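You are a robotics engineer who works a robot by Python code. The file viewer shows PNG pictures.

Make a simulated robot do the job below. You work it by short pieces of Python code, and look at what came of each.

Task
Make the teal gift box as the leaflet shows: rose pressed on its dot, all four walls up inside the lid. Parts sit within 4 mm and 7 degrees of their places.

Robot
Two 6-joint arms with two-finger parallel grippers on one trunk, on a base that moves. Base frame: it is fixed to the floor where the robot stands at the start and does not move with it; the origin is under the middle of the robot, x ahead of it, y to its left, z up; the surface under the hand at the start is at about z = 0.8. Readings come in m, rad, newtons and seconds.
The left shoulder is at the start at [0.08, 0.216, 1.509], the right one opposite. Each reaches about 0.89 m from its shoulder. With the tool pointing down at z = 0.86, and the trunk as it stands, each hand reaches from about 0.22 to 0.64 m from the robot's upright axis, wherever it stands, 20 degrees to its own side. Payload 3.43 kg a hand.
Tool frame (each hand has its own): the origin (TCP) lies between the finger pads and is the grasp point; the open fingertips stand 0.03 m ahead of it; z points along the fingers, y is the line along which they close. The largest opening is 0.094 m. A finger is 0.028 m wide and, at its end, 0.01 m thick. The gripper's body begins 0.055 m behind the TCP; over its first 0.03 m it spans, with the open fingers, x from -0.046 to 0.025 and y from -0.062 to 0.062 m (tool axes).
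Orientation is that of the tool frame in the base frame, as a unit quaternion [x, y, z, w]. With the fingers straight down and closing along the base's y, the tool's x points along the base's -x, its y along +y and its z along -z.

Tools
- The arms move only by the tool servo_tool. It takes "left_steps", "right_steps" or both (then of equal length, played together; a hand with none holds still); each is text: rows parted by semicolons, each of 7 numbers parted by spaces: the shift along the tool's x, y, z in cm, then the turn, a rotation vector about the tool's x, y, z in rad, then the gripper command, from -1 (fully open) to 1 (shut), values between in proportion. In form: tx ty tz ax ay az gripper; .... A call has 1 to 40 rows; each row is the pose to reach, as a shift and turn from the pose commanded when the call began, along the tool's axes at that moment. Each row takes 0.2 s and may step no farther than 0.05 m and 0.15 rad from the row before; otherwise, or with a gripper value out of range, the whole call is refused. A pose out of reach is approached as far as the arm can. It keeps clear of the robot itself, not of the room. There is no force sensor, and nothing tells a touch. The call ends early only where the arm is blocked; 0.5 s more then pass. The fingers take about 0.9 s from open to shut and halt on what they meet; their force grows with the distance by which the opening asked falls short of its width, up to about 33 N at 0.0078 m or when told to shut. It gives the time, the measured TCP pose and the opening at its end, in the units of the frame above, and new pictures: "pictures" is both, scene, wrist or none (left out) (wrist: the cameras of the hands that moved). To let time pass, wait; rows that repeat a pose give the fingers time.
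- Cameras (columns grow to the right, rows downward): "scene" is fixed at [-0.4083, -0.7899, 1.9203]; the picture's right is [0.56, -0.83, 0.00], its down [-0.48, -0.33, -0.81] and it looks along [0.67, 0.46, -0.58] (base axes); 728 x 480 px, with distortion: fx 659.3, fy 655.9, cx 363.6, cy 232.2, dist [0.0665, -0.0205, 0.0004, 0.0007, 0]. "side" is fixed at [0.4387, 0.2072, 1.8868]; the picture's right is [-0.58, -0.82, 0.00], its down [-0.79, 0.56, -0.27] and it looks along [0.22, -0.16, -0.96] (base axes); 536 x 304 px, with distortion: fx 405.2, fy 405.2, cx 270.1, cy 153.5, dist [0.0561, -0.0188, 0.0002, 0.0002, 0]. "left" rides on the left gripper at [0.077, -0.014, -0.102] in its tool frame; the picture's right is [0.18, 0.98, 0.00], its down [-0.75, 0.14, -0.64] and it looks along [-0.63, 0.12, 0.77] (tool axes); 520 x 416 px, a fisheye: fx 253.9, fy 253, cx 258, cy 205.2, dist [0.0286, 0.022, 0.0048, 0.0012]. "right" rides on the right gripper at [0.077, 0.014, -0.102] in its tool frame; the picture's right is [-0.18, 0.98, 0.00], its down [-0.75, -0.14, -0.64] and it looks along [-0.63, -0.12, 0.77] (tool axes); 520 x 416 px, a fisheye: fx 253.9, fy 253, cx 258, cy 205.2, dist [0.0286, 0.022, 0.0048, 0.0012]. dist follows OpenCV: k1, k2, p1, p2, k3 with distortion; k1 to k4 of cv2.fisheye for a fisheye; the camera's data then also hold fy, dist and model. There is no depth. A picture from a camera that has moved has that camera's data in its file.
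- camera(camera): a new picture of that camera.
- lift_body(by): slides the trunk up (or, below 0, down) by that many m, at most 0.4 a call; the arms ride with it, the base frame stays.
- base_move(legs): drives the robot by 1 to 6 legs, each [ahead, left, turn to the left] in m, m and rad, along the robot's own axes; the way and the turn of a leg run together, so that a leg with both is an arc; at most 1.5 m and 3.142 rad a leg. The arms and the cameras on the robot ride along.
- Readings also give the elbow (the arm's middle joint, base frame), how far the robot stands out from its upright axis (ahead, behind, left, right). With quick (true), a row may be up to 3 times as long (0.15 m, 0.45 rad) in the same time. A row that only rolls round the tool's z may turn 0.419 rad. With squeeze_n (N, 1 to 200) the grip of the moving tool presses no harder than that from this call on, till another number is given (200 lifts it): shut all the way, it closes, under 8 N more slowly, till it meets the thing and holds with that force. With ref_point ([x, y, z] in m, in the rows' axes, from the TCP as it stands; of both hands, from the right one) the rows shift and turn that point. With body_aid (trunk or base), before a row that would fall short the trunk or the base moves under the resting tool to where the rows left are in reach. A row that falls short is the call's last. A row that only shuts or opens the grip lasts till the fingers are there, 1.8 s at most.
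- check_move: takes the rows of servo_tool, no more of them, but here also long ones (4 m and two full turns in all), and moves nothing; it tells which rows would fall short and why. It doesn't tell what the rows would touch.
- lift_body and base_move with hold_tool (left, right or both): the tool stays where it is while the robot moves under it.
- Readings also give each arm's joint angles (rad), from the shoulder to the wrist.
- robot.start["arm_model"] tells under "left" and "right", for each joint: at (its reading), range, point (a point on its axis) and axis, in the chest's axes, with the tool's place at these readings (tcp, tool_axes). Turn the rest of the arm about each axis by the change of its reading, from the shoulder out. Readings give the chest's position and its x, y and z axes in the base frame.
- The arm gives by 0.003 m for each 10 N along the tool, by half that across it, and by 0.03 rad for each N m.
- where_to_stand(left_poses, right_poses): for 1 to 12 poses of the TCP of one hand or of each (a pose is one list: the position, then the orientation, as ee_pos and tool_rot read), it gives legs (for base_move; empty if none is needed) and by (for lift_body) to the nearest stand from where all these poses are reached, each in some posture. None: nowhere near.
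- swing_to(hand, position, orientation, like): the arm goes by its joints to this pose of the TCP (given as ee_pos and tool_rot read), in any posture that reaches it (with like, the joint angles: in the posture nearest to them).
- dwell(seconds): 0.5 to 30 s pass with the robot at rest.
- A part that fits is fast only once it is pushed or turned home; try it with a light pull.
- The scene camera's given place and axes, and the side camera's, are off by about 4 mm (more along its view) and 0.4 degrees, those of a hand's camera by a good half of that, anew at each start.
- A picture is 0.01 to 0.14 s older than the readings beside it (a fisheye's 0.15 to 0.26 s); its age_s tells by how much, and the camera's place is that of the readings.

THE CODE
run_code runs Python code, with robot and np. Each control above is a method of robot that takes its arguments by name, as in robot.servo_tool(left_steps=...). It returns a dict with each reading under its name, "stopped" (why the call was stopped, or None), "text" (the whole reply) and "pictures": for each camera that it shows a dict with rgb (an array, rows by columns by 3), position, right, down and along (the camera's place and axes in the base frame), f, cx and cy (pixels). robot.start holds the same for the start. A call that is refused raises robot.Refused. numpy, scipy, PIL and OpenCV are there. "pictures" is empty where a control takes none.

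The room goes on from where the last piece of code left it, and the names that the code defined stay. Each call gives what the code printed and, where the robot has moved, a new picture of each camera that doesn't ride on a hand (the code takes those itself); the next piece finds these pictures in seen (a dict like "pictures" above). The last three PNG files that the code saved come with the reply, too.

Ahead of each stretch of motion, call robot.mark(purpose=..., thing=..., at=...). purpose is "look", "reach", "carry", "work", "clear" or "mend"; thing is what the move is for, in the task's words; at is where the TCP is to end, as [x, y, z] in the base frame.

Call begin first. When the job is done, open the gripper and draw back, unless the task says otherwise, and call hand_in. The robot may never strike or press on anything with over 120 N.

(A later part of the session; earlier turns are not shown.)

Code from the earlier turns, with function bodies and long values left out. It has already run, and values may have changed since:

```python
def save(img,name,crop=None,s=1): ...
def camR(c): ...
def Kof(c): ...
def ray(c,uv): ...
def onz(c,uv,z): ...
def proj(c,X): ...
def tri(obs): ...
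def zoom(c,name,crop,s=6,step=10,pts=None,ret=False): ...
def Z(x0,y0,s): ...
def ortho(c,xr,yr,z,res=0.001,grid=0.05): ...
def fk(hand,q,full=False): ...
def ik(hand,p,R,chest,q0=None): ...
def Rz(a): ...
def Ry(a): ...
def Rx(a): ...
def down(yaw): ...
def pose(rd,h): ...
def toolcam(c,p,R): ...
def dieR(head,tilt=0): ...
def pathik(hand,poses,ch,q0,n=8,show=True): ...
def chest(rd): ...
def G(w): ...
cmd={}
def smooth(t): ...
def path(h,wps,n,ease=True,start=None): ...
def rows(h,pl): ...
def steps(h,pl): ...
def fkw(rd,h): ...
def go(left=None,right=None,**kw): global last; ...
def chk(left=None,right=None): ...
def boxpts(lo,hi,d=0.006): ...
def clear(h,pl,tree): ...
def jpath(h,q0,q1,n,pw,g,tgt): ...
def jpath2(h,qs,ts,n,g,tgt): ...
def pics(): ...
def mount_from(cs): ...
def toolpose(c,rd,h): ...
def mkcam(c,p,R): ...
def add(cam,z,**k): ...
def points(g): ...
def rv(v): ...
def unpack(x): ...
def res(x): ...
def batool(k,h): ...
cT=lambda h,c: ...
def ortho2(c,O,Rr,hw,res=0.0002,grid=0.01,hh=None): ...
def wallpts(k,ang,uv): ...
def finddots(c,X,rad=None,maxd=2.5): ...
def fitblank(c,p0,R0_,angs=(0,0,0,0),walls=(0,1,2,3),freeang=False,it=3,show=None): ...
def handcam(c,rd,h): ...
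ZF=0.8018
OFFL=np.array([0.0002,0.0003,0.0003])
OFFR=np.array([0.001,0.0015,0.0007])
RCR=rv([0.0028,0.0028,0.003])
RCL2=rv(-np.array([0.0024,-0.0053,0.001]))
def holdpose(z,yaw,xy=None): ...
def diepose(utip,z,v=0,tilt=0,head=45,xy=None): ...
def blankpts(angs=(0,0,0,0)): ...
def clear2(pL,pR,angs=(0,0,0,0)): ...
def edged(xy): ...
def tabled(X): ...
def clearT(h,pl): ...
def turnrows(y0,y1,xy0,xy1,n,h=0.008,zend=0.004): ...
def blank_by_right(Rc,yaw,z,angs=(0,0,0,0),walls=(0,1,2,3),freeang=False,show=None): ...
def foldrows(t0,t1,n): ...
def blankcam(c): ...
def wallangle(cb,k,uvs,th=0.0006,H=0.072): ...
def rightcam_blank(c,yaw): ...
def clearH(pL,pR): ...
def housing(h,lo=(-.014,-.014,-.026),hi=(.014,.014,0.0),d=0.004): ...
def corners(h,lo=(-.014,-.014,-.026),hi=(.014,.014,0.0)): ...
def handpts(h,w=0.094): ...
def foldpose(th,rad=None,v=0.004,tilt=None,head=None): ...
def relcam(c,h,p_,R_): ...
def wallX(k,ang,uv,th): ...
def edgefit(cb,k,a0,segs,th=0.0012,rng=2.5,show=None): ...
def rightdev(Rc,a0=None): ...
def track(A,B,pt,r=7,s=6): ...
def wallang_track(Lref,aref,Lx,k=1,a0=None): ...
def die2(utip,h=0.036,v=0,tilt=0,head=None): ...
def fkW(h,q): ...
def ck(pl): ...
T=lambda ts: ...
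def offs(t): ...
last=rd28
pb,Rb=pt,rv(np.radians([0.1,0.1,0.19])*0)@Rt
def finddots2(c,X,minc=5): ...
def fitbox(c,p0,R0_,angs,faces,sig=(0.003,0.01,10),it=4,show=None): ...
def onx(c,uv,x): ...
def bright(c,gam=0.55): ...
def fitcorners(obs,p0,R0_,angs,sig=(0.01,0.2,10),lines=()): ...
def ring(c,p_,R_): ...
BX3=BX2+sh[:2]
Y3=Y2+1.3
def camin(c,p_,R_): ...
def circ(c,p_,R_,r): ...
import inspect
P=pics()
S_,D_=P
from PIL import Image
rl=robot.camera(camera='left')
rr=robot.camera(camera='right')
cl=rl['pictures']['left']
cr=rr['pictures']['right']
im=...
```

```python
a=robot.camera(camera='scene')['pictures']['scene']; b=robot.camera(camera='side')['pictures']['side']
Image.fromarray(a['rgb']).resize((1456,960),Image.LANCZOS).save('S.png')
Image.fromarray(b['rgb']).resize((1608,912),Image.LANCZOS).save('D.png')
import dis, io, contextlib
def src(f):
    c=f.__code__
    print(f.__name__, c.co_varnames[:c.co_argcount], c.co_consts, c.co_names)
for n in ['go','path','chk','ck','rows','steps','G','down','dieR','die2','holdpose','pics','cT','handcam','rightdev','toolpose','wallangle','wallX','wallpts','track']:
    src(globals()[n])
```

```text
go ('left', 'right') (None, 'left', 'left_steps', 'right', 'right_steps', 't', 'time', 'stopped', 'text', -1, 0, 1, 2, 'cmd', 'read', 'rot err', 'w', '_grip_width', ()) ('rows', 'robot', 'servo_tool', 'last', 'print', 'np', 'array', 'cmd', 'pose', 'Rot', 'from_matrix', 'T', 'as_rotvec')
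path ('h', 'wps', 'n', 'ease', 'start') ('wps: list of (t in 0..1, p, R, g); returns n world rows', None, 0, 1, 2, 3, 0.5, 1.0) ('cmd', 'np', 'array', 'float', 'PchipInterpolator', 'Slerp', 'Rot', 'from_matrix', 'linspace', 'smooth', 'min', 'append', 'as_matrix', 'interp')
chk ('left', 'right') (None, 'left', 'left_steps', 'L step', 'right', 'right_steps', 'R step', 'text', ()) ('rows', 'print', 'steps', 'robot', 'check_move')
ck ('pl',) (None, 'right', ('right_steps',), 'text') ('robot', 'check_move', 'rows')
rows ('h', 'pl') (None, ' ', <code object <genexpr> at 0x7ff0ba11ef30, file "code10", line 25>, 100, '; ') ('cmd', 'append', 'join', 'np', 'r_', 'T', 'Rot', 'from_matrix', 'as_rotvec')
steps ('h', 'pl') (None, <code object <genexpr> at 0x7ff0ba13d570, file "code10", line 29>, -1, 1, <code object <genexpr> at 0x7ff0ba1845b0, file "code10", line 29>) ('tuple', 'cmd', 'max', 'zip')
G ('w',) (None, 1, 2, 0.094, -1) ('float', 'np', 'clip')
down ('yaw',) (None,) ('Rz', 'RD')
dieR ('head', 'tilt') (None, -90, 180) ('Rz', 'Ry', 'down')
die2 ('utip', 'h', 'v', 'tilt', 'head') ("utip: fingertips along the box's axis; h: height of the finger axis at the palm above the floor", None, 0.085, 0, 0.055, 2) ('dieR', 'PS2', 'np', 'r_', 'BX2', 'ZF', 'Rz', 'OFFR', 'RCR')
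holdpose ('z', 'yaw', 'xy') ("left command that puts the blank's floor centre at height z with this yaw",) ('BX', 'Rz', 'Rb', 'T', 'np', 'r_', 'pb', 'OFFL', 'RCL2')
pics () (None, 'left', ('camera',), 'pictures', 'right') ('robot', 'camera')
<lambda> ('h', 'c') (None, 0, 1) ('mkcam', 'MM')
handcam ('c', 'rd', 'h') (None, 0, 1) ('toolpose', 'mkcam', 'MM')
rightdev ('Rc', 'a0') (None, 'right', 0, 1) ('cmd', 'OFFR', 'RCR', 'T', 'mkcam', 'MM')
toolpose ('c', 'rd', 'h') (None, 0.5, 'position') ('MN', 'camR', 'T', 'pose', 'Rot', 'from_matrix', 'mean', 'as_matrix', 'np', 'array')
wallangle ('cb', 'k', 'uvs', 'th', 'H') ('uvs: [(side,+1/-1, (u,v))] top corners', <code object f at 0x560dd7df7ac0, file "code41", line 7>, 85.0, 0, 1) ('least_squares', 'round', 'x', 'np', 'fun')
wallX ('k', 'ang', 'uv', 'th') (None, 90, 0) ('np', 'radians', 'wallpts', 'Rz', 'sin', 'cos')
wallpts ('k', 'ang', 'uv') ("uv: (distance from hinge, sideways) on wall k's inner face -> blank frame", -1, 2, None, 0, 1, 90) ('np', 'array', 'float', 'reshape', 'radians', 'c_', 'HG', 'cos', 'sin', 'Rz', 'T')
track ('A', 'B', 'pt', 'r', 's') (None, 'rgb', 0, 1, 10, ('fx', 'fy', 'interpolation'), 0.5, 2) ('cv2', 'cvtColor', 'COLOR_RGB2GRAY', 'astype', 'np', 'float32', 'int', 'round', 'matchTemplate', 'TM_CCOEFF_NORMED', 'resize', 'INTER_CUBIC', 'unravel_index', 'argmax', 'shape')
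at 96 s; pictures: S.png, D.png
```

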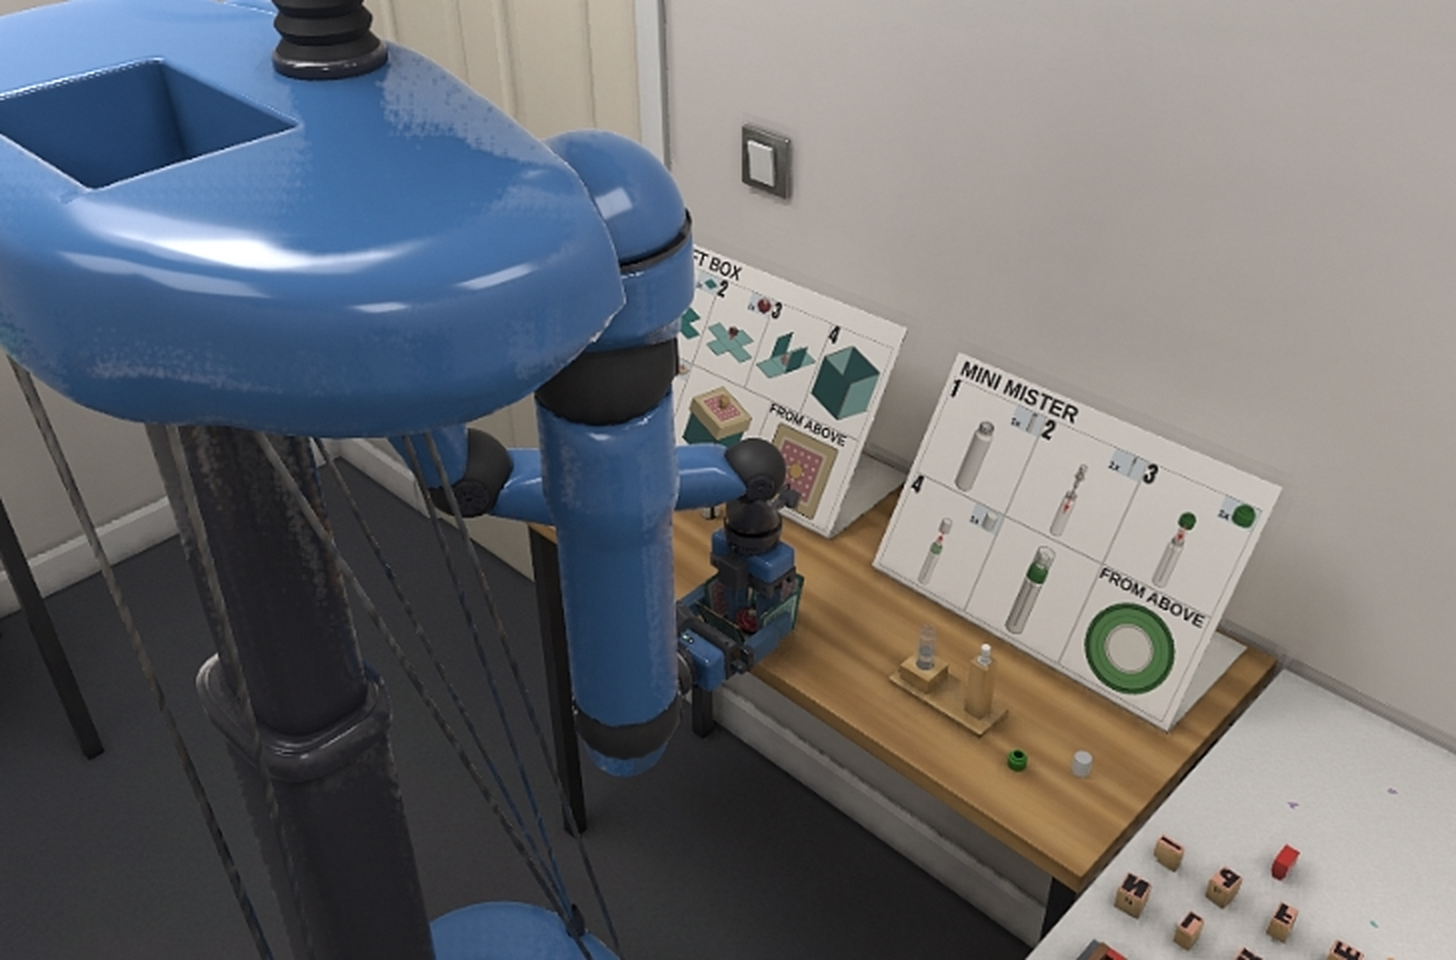

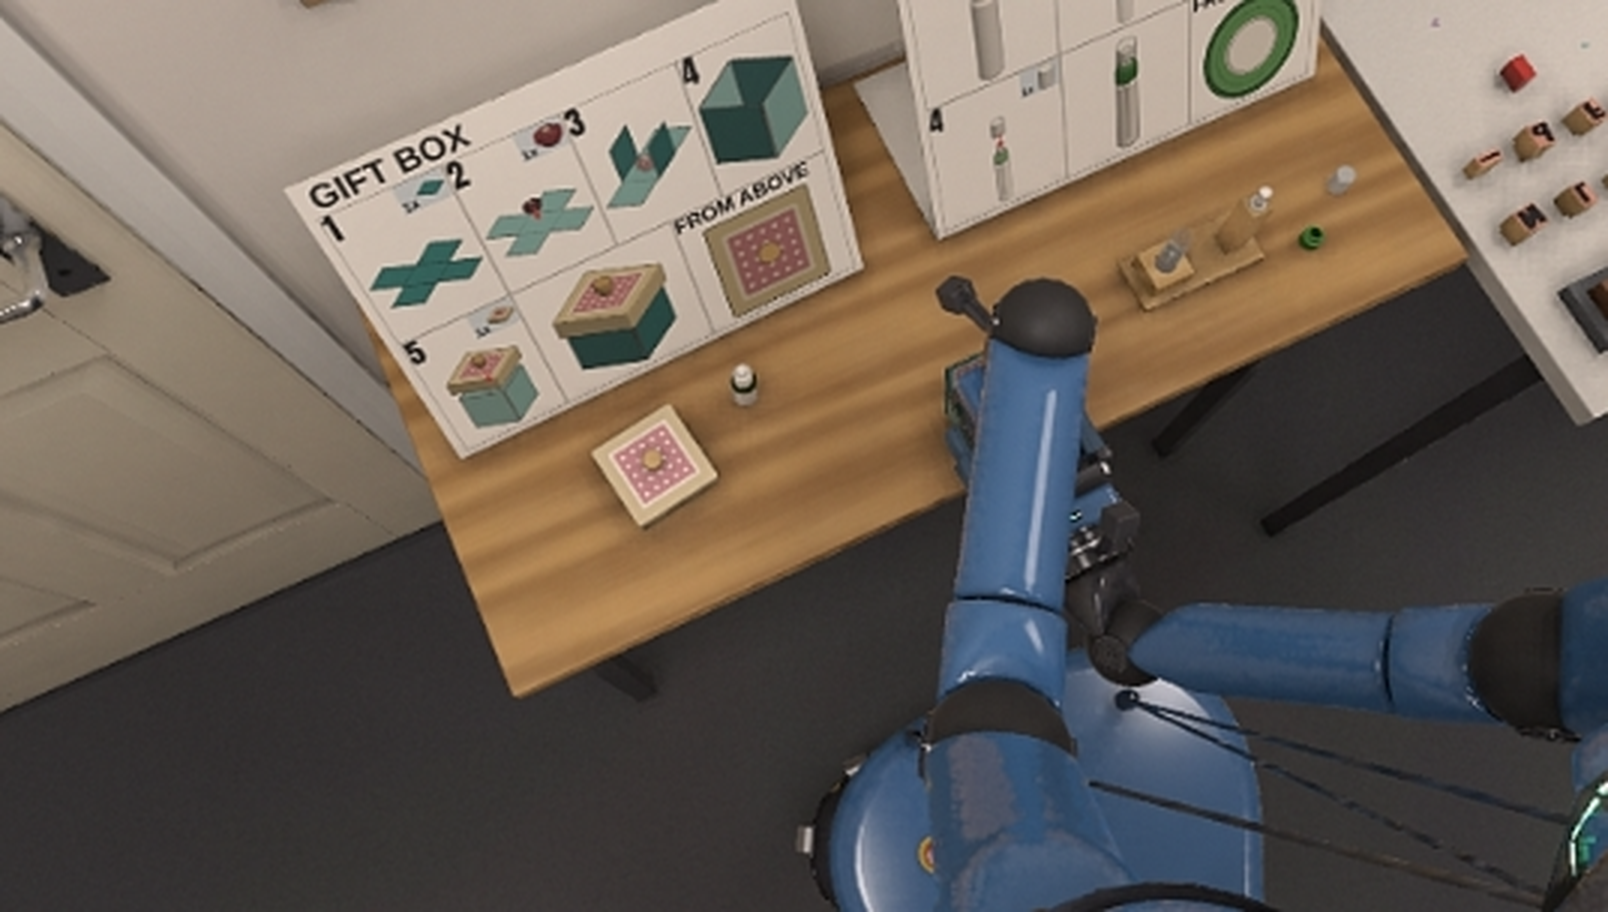

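```python
cl0,cr0=pics()
print(holdpose(ZF+0.004,Y3,BX3))
p0,R0=holdpose(ZF+0.0000,Y3,BX3)[:2]
p1,_=holdpose(ZF+0.0031,Y3,BX3)[:2]
go_=G(0.045)
robot.mark(purpose='mend',thing='rose',at=[float(x) for x in p1])
pl=[((cmd['left'][0]+p0)/2,R0,1.0),(p0,R0,1.0),(p0,R0,1.0),(p0,R0,go_),((p0+p1)/2,R0,go_),(p1,R0,go_),(p1,R0,go_)]
print(chk(left=pl))
r=go(left=pl,squeeze_n=20)
cl1,cr1=pics()
im=np.hstack([bright(cl0)[60:300,100:440],bright(cl1)[60:300,100:440]])
Image.fromarray(im).resize((im.shape[1]*5//2,im.shape[0]*5//2),Image.LANCZOS).save('a.png')
```

```text
(array([ 0.6205, -0.13  ,  0.8369]), array([[ 0.988 , -0.1535, -0.0152],
       [-0.1537, -0.9881, -0.01  ],
       [-0.0135,  0.0122, -0.9998]]))
L step (np.float64(0.0020000000000000018), 0.0)
every row is in reach
None
t 98.0 stopped None
left cmd [ 0.6205 -0.13    0.836 ] read [ 0.6197 -0.1301  0.8342] rot err [ 0.003  -0.0026  0.002 ] w 0.0448
Traceback (most recent call last):
  File "code87", line 11, in <module>
    im=np.hstack([bright(cl0)[60:300,100:440],bright(cl1)[60:300,100:440]])
                  ~~~~~~~~~~~^^^^^^^^^^^^^^^^
KeyError: (slice(60, 300, None), slice(100, 440, None))
at 98 s; pictures: scene, side
```

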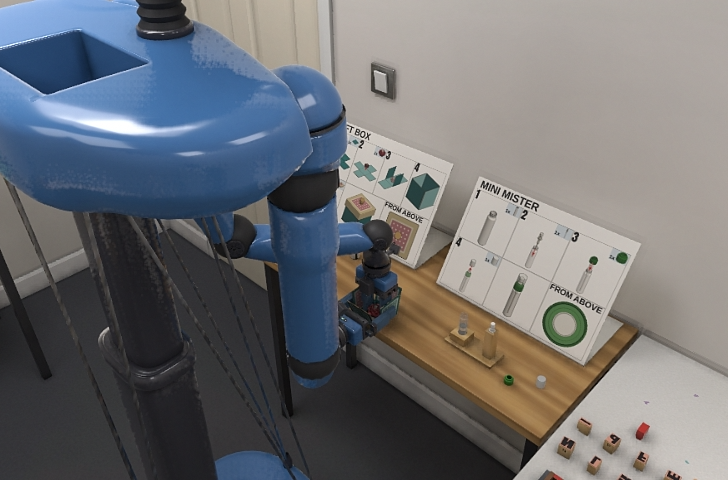

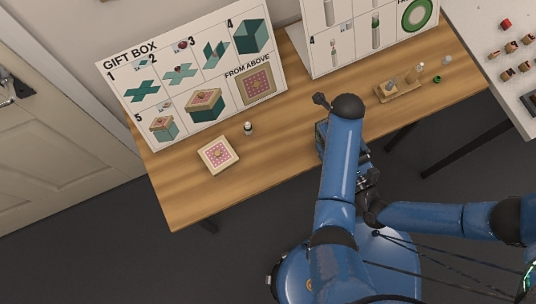

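```python
def B(c): return bright(c)['rgb']
def pair(cs,crop,s,name):
    x0,y0,x1,y1=crop
    im=np.hstack([B(c)[y0:y1,x0:x1] for c in cs])
    Image.fromarray(im).resize((int(im.shape[1]*s),int(im.shape[0]*s)),Image.LANCZOS).save(name)
cl1,cr1=pics()
pair([cl0,cl1],(170,100,350,260),4.5,'a.png')
pair([cr0,cr1],(100,60,420,280),2.5,'b.png')
```

```text
at 98 s; pictures: a.png, b.png
```

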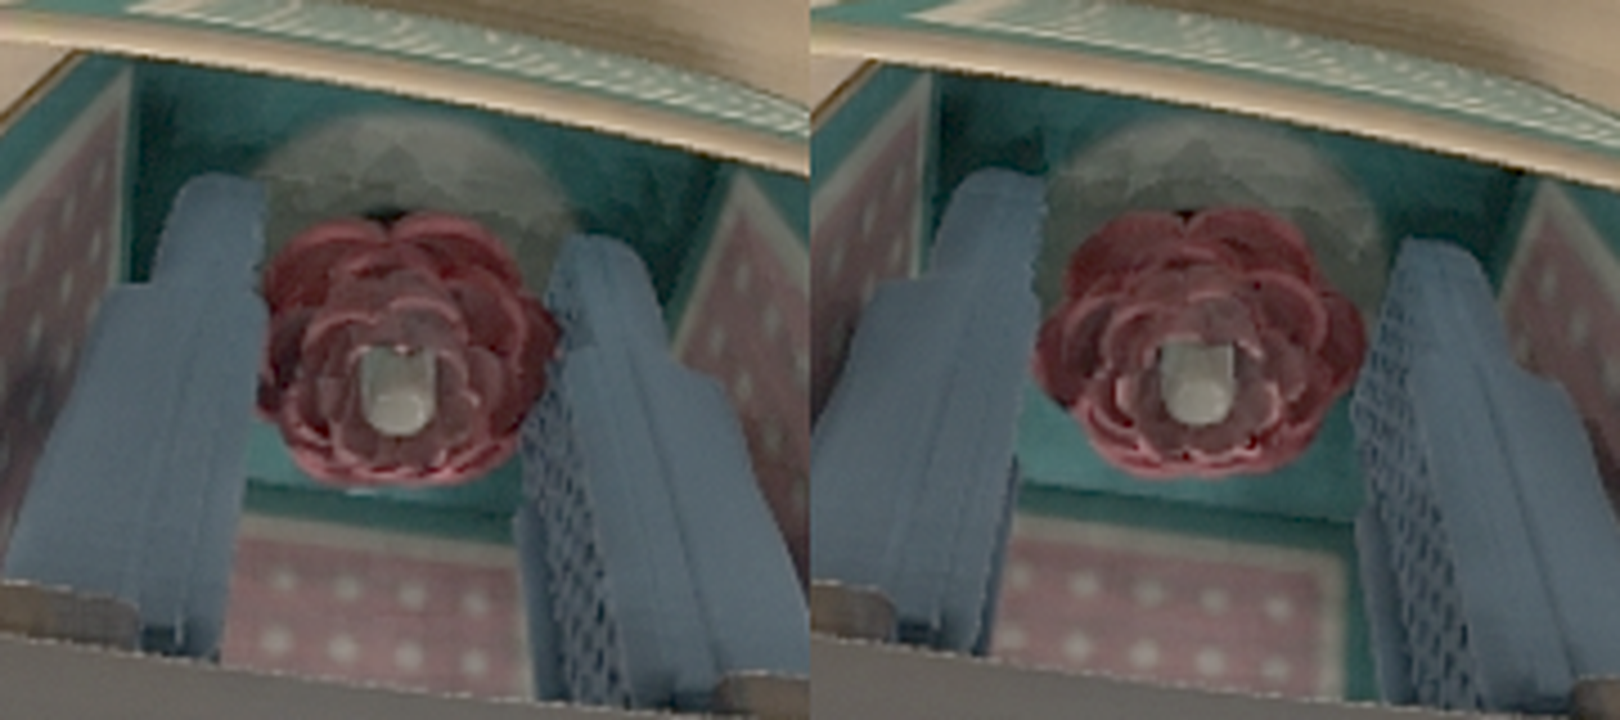

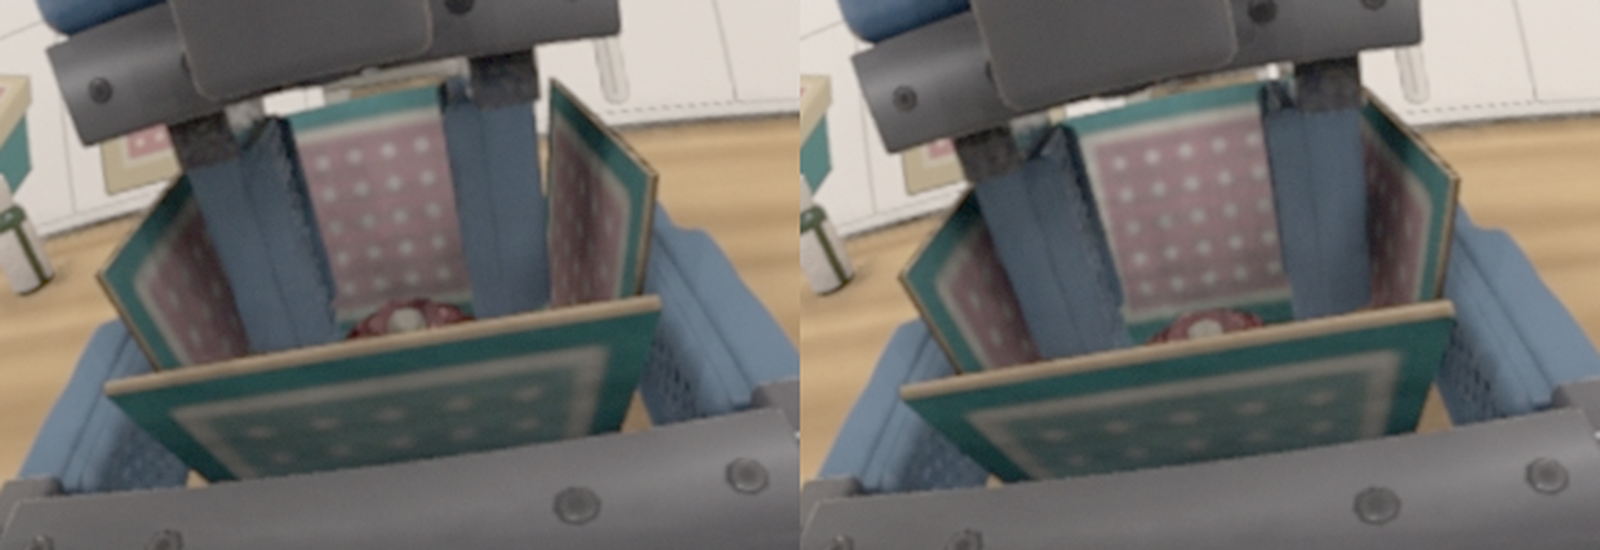

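```python
pt=(258,187)
t1=track(cl0,cl1,pt,r=10,s=8); print('pearl L',t1)
for nm,pt in [('screwL',(140,96)),('screwR',(283,61)),('pearlR',(262,188)),('nearwall corner',(362,181)),('nearwall cornerL',(144,215))]:
    print(nm,track(cr0,cr1,pt,r=6,s=8))
cT_=cT('left',cl1)
for z in (0.012,0.015): print(z,proj(cT_,np.array([0,0.0016,z])))
cW=handcam(cr1,last,'right')
for dz in (0,-0.001):
    print(proj(cW,np.array([BX3[0],BX3[1],ZF+0.02+dz])), proj(cW,cmd['left'][0]+np.array([-0.02,0.045,0.07+dz])))
```

```text
pearl L [-2.25 -2.25]
screwL [1.75 3.25]
screwR [1.15 3.65]
pearlR [0.15 2.75]
nearwall corner [-2.45  2.25]
nearwall cornerL [-1.45  1.55]
0.012 [[259.0774 183.4991]]
0.015 [[259.0374 180.3944]]
[[265.3399 196.0184]] [[129.5474  88.4796]]
[[265.6108 197.2967]] [[130.3469  90.6488]]
at 98 s; pictures: none, as the robot has not moved
```

```python
p2=cmd['left'][0]+np.array([0,0,0.002])
pu=p2+np.array([0,0,0.040])
robot.mark(purpose='mend',thing='rose',at=[float(x) for x in pu])
r=go(left=[(p2,R0,go_),(p2,R0,go_),(p2,R0,1.0),(p2,R0,1.0),(p2,R0,1.0)],squeeze_n=20)
cl2,cr2=pics()
print(track(cl1,cl2,(256,185),r=10,s=8), track(cr1,cr2,(142,99),r=6,s=8), track(cr1,cr2,(284,65),r=6,s=8),track(cr1,cr2,(262,191),r=6,s=8))
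if 0.033<r['left_grip_width']<0.040:
    pl=path('left',[(1,pu,R0,1.0)],4)
    r=go(left=pl+[pl[-1]])
cl3,cr3=pics()
pair([cl2,cl3],(170,80,350,260),4.5,'a.png')
pair([cr2,cr3],(100,20,420,280),2.5,'b.png')
```

```text
t 99.6 stopped None
left cmd [ 0.6205 -0.13    0.838 ] read [ 0.6213 -0.1315  0.8362] rot err [ 0.003  -0.0026  0.002 ] w 0.0364
[ 1.75 -1.45] [-1.35 -6.75] [-0.85 -7.25] [ 1.15 -1.15]
t 100.8 stopped None
left cmd [ 0.6205 -0.13    0.878 ] read [ 0.6201 -0.13    0.8775] rot err [ 0.003  -0.0026  0.002 ] w 0.0364
at 101 s; pictures: scene, side, a.png, b.png
```

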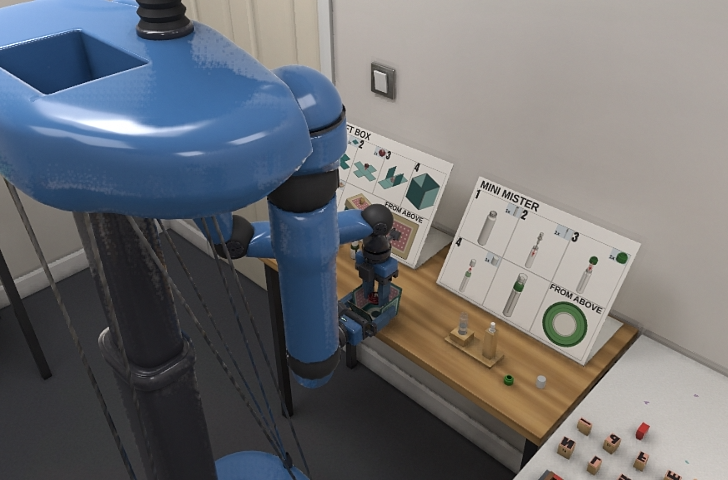

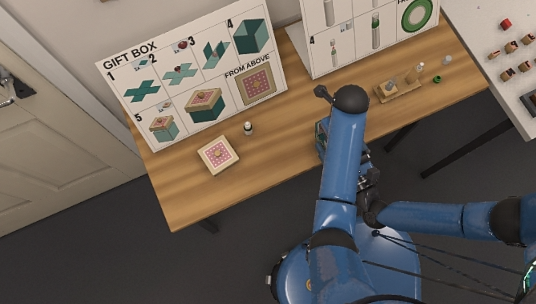

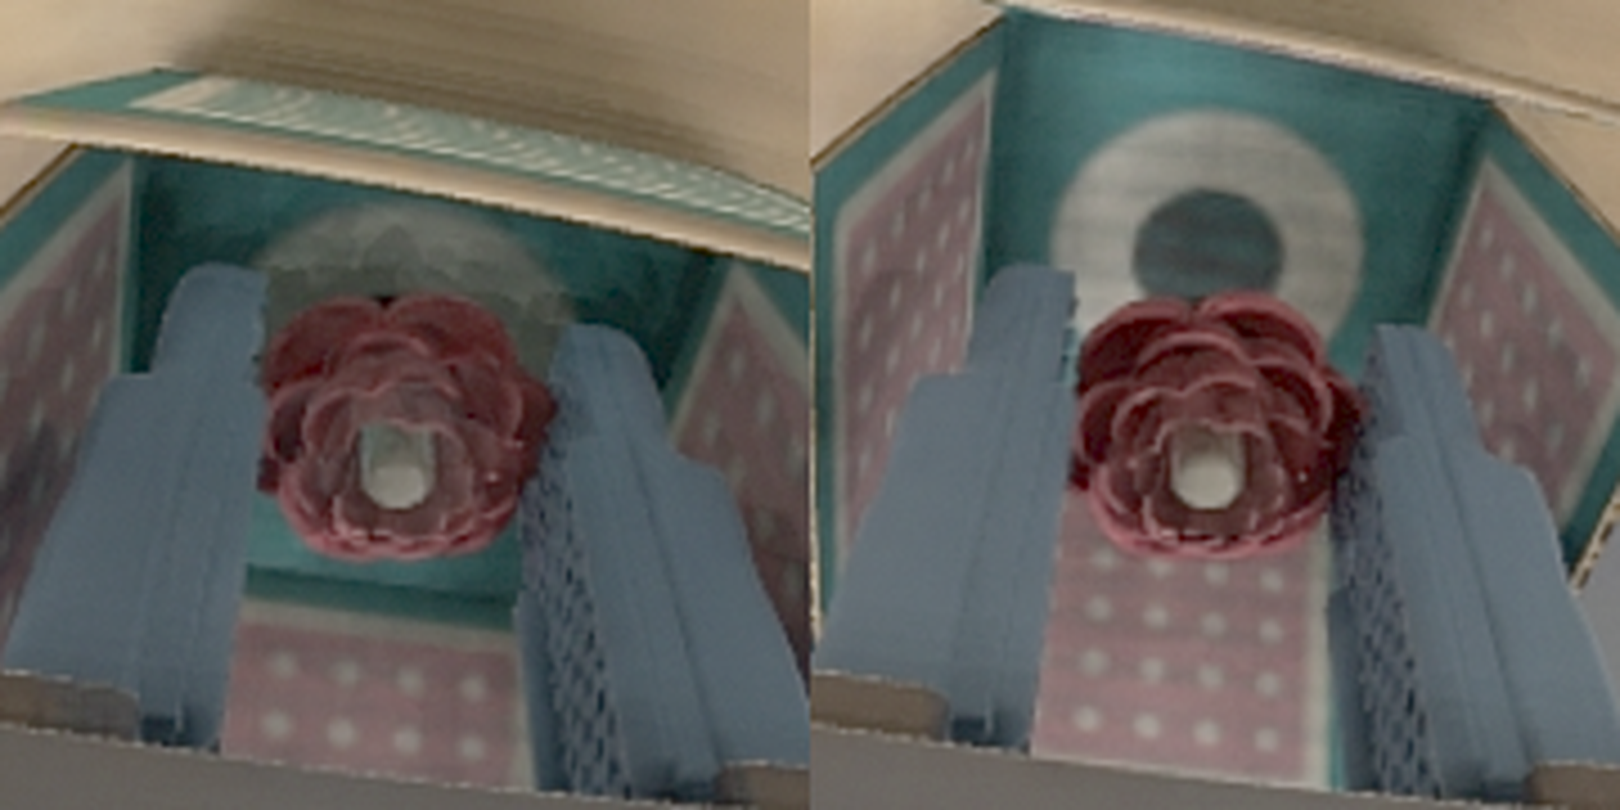

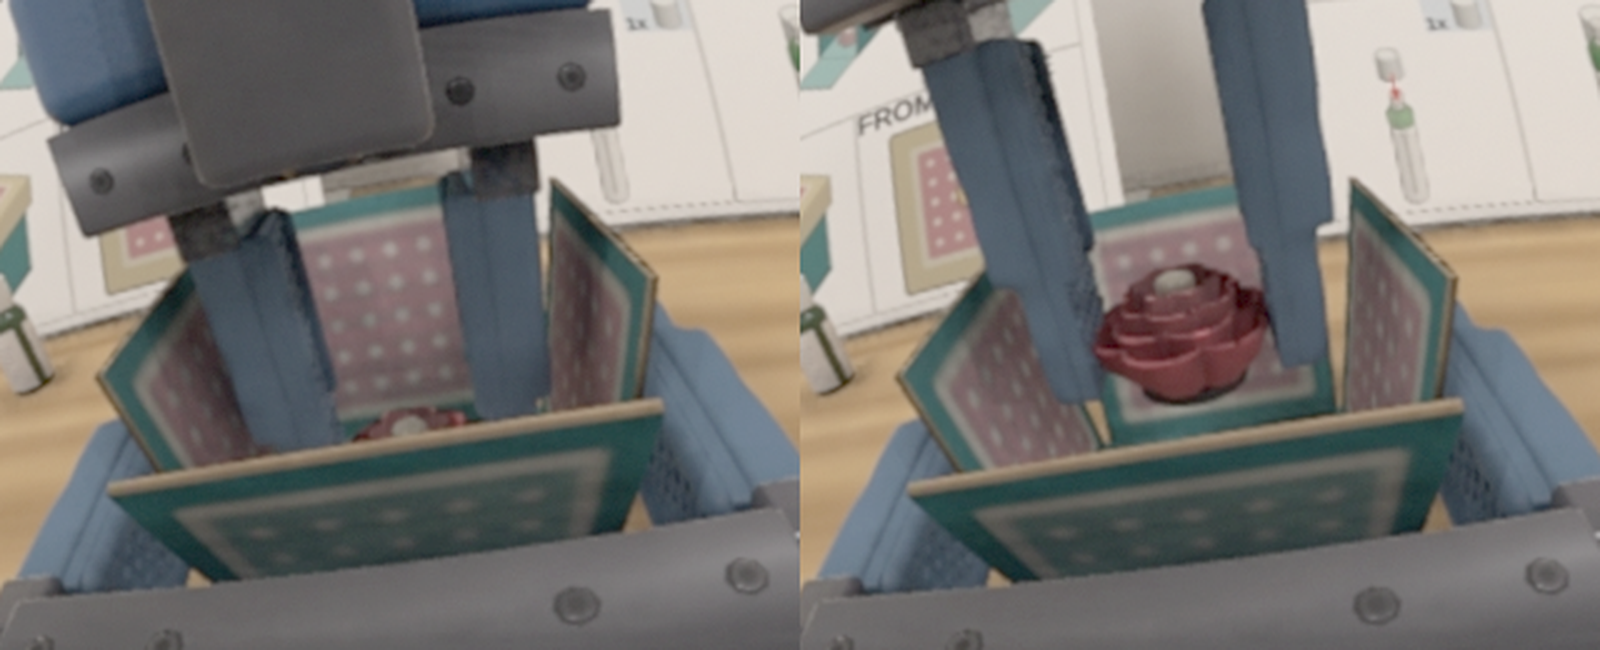

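```python
zoom(bright(cr3),'a.png',(190,100,330,210),s=10,step=10)
zoom(bright(cl3),'b.png',(200,85,320,215),s=9,step=10)
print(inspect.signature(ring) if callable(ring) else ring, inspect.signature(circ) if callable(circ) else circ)
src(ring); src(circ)
```

```text
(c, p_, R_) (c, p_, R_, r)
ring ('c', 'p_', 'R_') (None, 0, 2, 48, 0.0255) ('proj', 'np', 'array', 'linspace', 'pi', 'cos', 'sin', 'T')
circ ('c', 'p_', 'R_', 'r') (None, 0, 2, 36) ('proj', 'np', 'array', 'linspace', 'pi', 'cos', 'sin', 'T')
at 101 s; pictures: a.png, b.png
```

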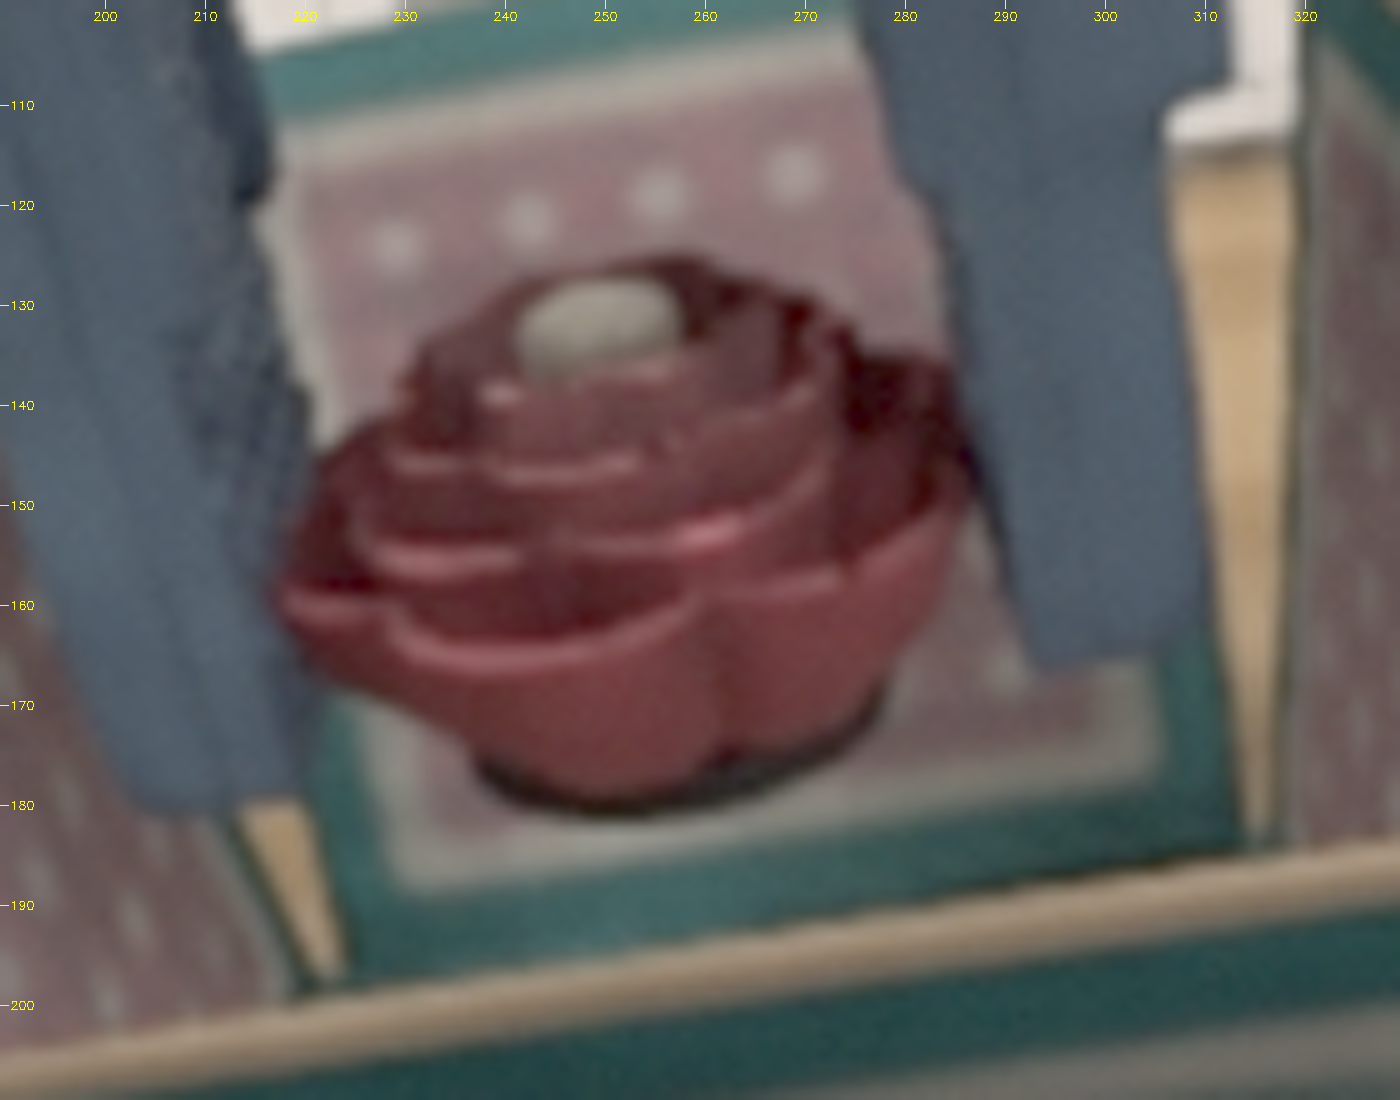

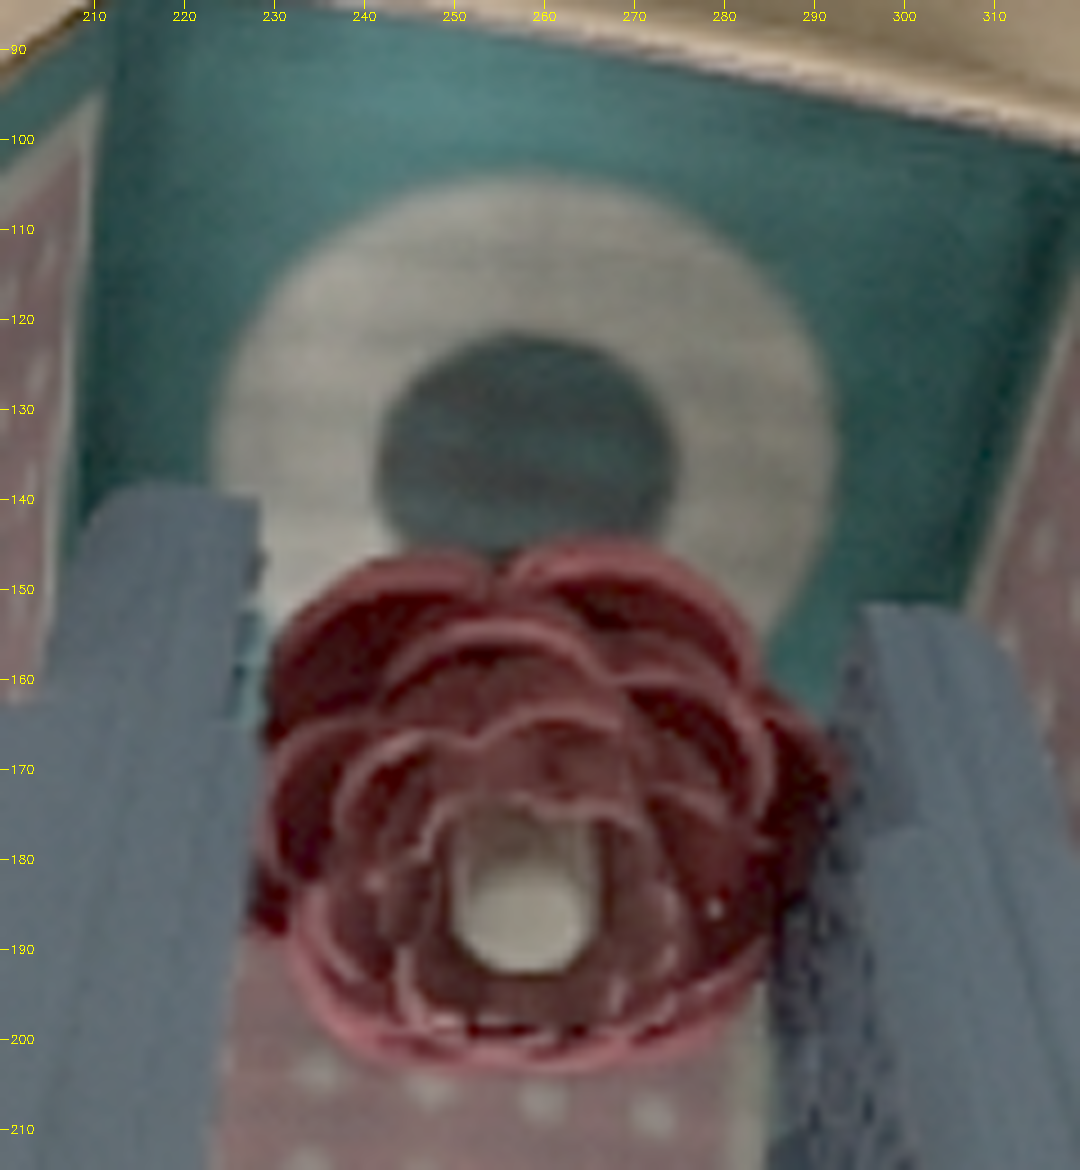

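```python
from scipy.optimize import least_squares
rdL=robot.camera(camera='left'); 
# left tool pose: commanded minus the known offsets
def leftdev():
    p,R,_=cmd['left']; return p-OFFL, R@RCL2.T
def camat(h,c,p,R):
    t=cT(h,c); d=dict(t)
    d['position']=p+R@np.array(t['position'])
    for k in ('right','down','along'): d[k]=R@np.array(t[k])
    return d
pL,RL=leftdev()
cLw=camat('left',cl3,pL,RL)
def rightpose():
    p,R,_=cmd['right']; return p-OFFR, R@RCR.T
pR,RR=rightpose()
cRw=camat('right',cr3,pR,RR)
print('readings',last['left_ee_pos'],pL,last['right_ee_pos'],pR)
# ring edge points in left image
ringpts=np.array([(258,103.7),(240,107),(230,115.5),(224,127),(223,136),(224.5,145),(275,106.5),(285,114.5),(291,125),(292.8,136),(291,147),(287,155)])
dotpts=np.array([(258,121.3),(249,123.5),(243,130),(241.3,136.5),(243,143),(267,123.5),(273,130),(275,136.5),(273.3,143.5)])
def onplane(c,uvs,z): return np.array([onz(c,uv,z) for uv in uvs]).reshape(-1,3)
for nm,pts in (('ring',ringpts),('dot',dotpts)):
    X=onplane(cLw,pts,ZF)[:,:2]
    f=lambda q: np.hypot(*(X-q[:2]).T)-q[2]
    s=least_squares(f,[0.62,-0.13,0.02]); print(nm,s.x,np.abs(s.fun).max())
Xp=tri([(cLw,(257.7,186.7)),(cRw,(249.3,131))]); print('pearl top',Xp)
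Xp=np.array(Xp[0] if isinstance(Xp,tuple) else Xp); print('in left tool',RL.T@(Xp-pL))
print('BX3',BX3)
```

```text
readings [0.6201, -0.13, 0.8775] [ 0.6203 -0.1303  0.8777] [0.5969, -0.1288, 0.8405] [ 0.5962 -0.1286  0.8402]
ring [ 0.6169 -0.1322  0.0268] 0.0008366095399457776
dot [ 0.6171 -0.1322  0.0127] 0.00028721532618220663
pearl top (array([ 0.6172, -0.1314,  0.8652]), [array([0.1, 0. ]), array([-0.1,  0. ])])
in left tool [-0.0026  0.0014  0.0126]
BX3 [ 0.6192 -0.132 ]
at 101 s; pictures: none, as the robot has not moved
```

```python
xy=cmd['left'][0][:2]+np.array([-0.0001,-0.0007])
ztouch=0.8375
ppress=np.r_[xy,ztouch-0.006]
robot.mark(purpose='work',thing='rose pressed on its dot',at=[float(x) for x in ppress])
zs=[0.870,0.857,0.845,0.839,0.8355,0.833,0.8315,0.8315,0.8315,0.8315,0.8315]
pl=[(np.r_[xy,z],R0,1.0) for z in zs]
r=go(left=pl)
cl4,cr4=pics()
print('pearl in L',track(cl3,cl4,(258,185),r=8,s=8))
print('screws vs regrip',track(cr2,cr4,(141,92),r=6,s=14), track(cr2,cr4,(283,57),r=6,s=14),'pearl',track(cr2,cr4,(263,190),r=6,s=8))
pair([cl2,cl4],(170,80,350,260),4.5,'a.png')
pair([cr2,cr4],(100,20,420,280),2.5,'b.png')
```

```text
t 103.1 stopped None
left cmd [ 0.6204 -0.1307  0.8315] read [ 0.6205 -0.1312  0.8366] rot err [ 0.003  -0.0026  0.002 ] w 0.0364
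pearl in L [-0.05 -0.05]
screws vs regrip [2.65 1.55] [2.55 2.25] pearl [2.15 0.35]
at 103 s; pictures: scene, side, a.png, b.png
```

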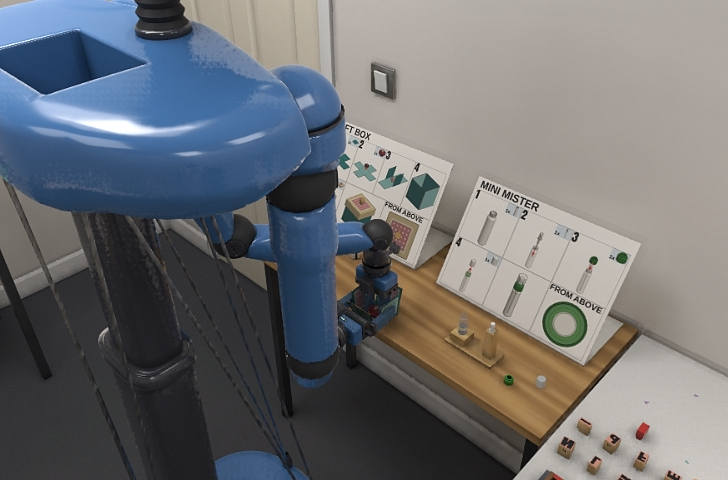

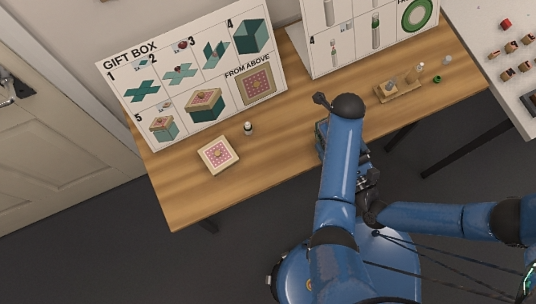

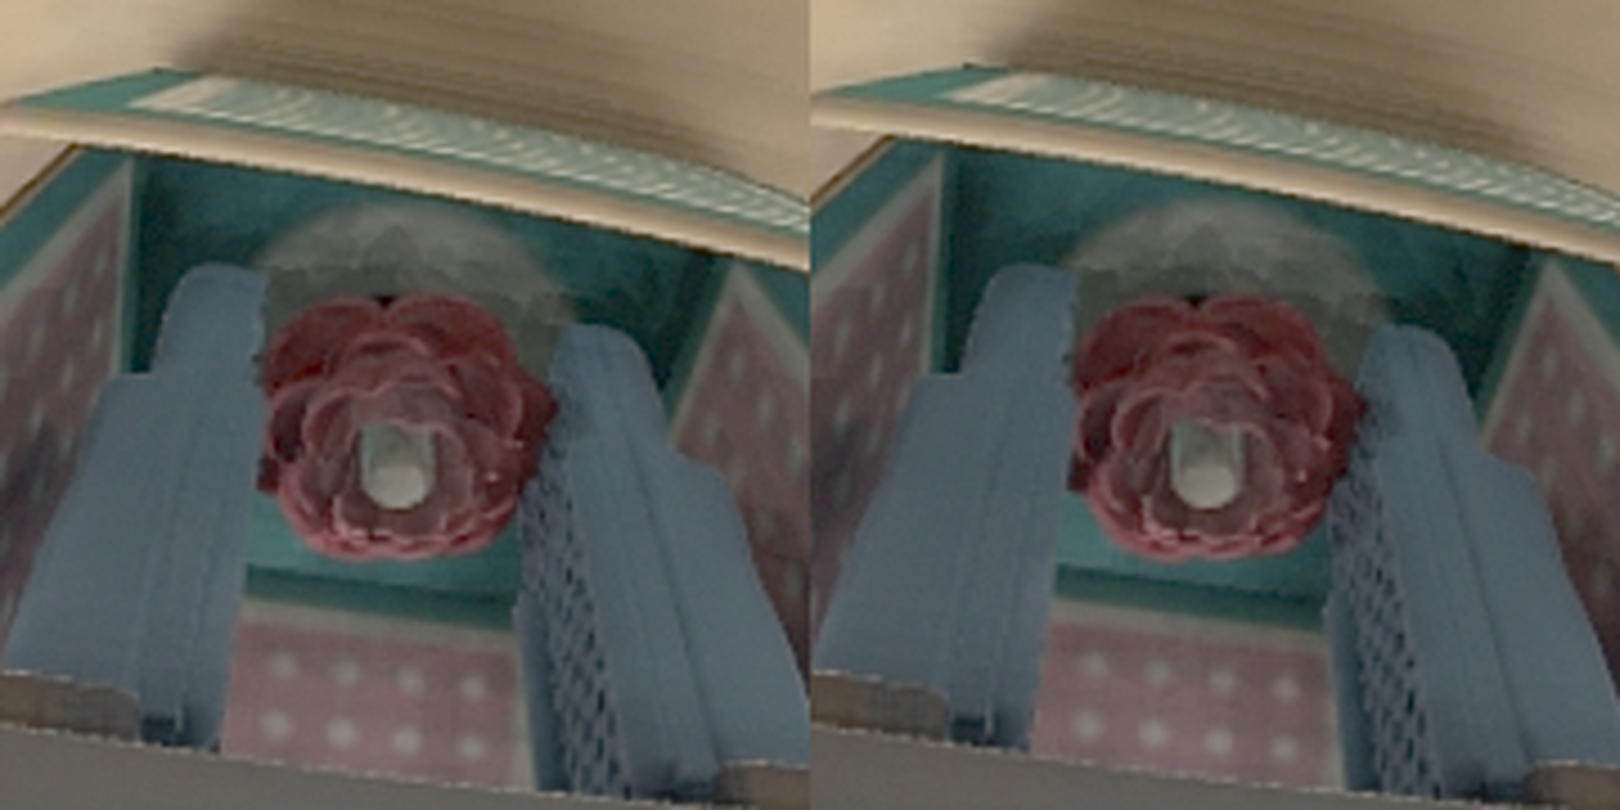

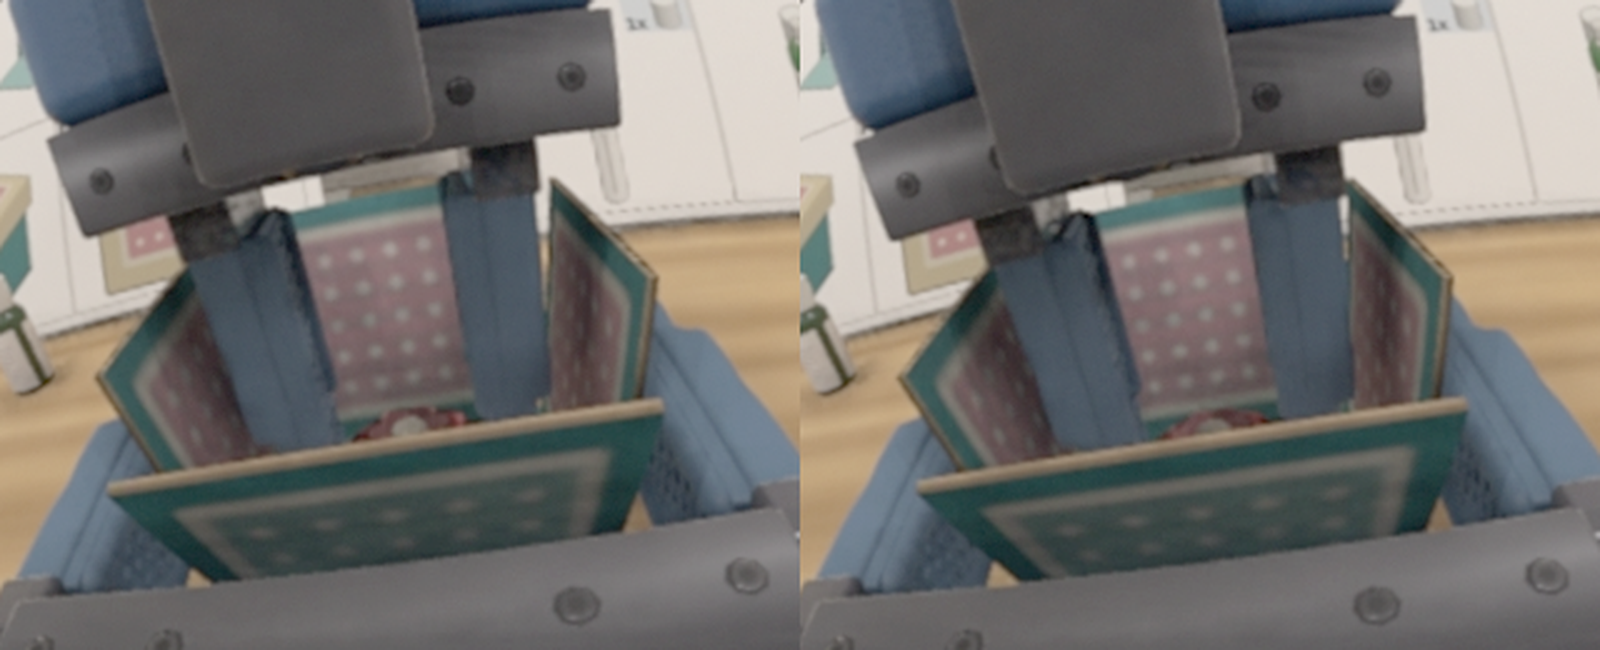

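```python
robot.mark(purpose='work',thing='rose: light pull',at=[float(xy[0]),float(xy[1]),0.8415])
pl=[(np.r_[xy,z],R0,1.0) for z in (0.8345,0.838,0.8402,0.8415,0.8415,0.8415)]
r=go(left=pl)
cl5,cr5=pics()
print('pearl in L',track(cl4,cl5,(258,185),r=8,s=8))
print('L: near wall dots',track(cl4,cl5,(247,235),r=8,s=10),'side wall corner',track(cl4,cl5,(197,120),r=8,s=10))
print('R: screws',track(cr4,cr5,(143,94),r=6,s=14), track(cr4,cr5,(286,59),r=6,s=14),'near wall corners',track(cr4,cr5,(362,183),r=6,s=14),track(cr4,cr5,(150,215),r=6,s=14))
pair([cl4,cl5],(170,80,350,260),4.5,'a.png')
pair([cr4,cr5],(100,20,420,280),2.5,'b.png')
```

```text
t 104.5 stopped None
left cmd [ 0.6204 -0.1307  0.8415] read [ 0.6193 -0.1295  0.8407] rot err [ 0.003  -0.0026  0.002 ] w 0.0364
pearl in L [0.15 0.05]
L: near wall dots [ 0.25 -3.35] side wall corner [ 1.35 -2.35]
R: screws [-5.25 -5.75] [-3.35 -7.45] near wall corners [-1.35  0.15] [-2.65  0.45]
at 105 s; pictures: scene, side, a.png, b.png
```

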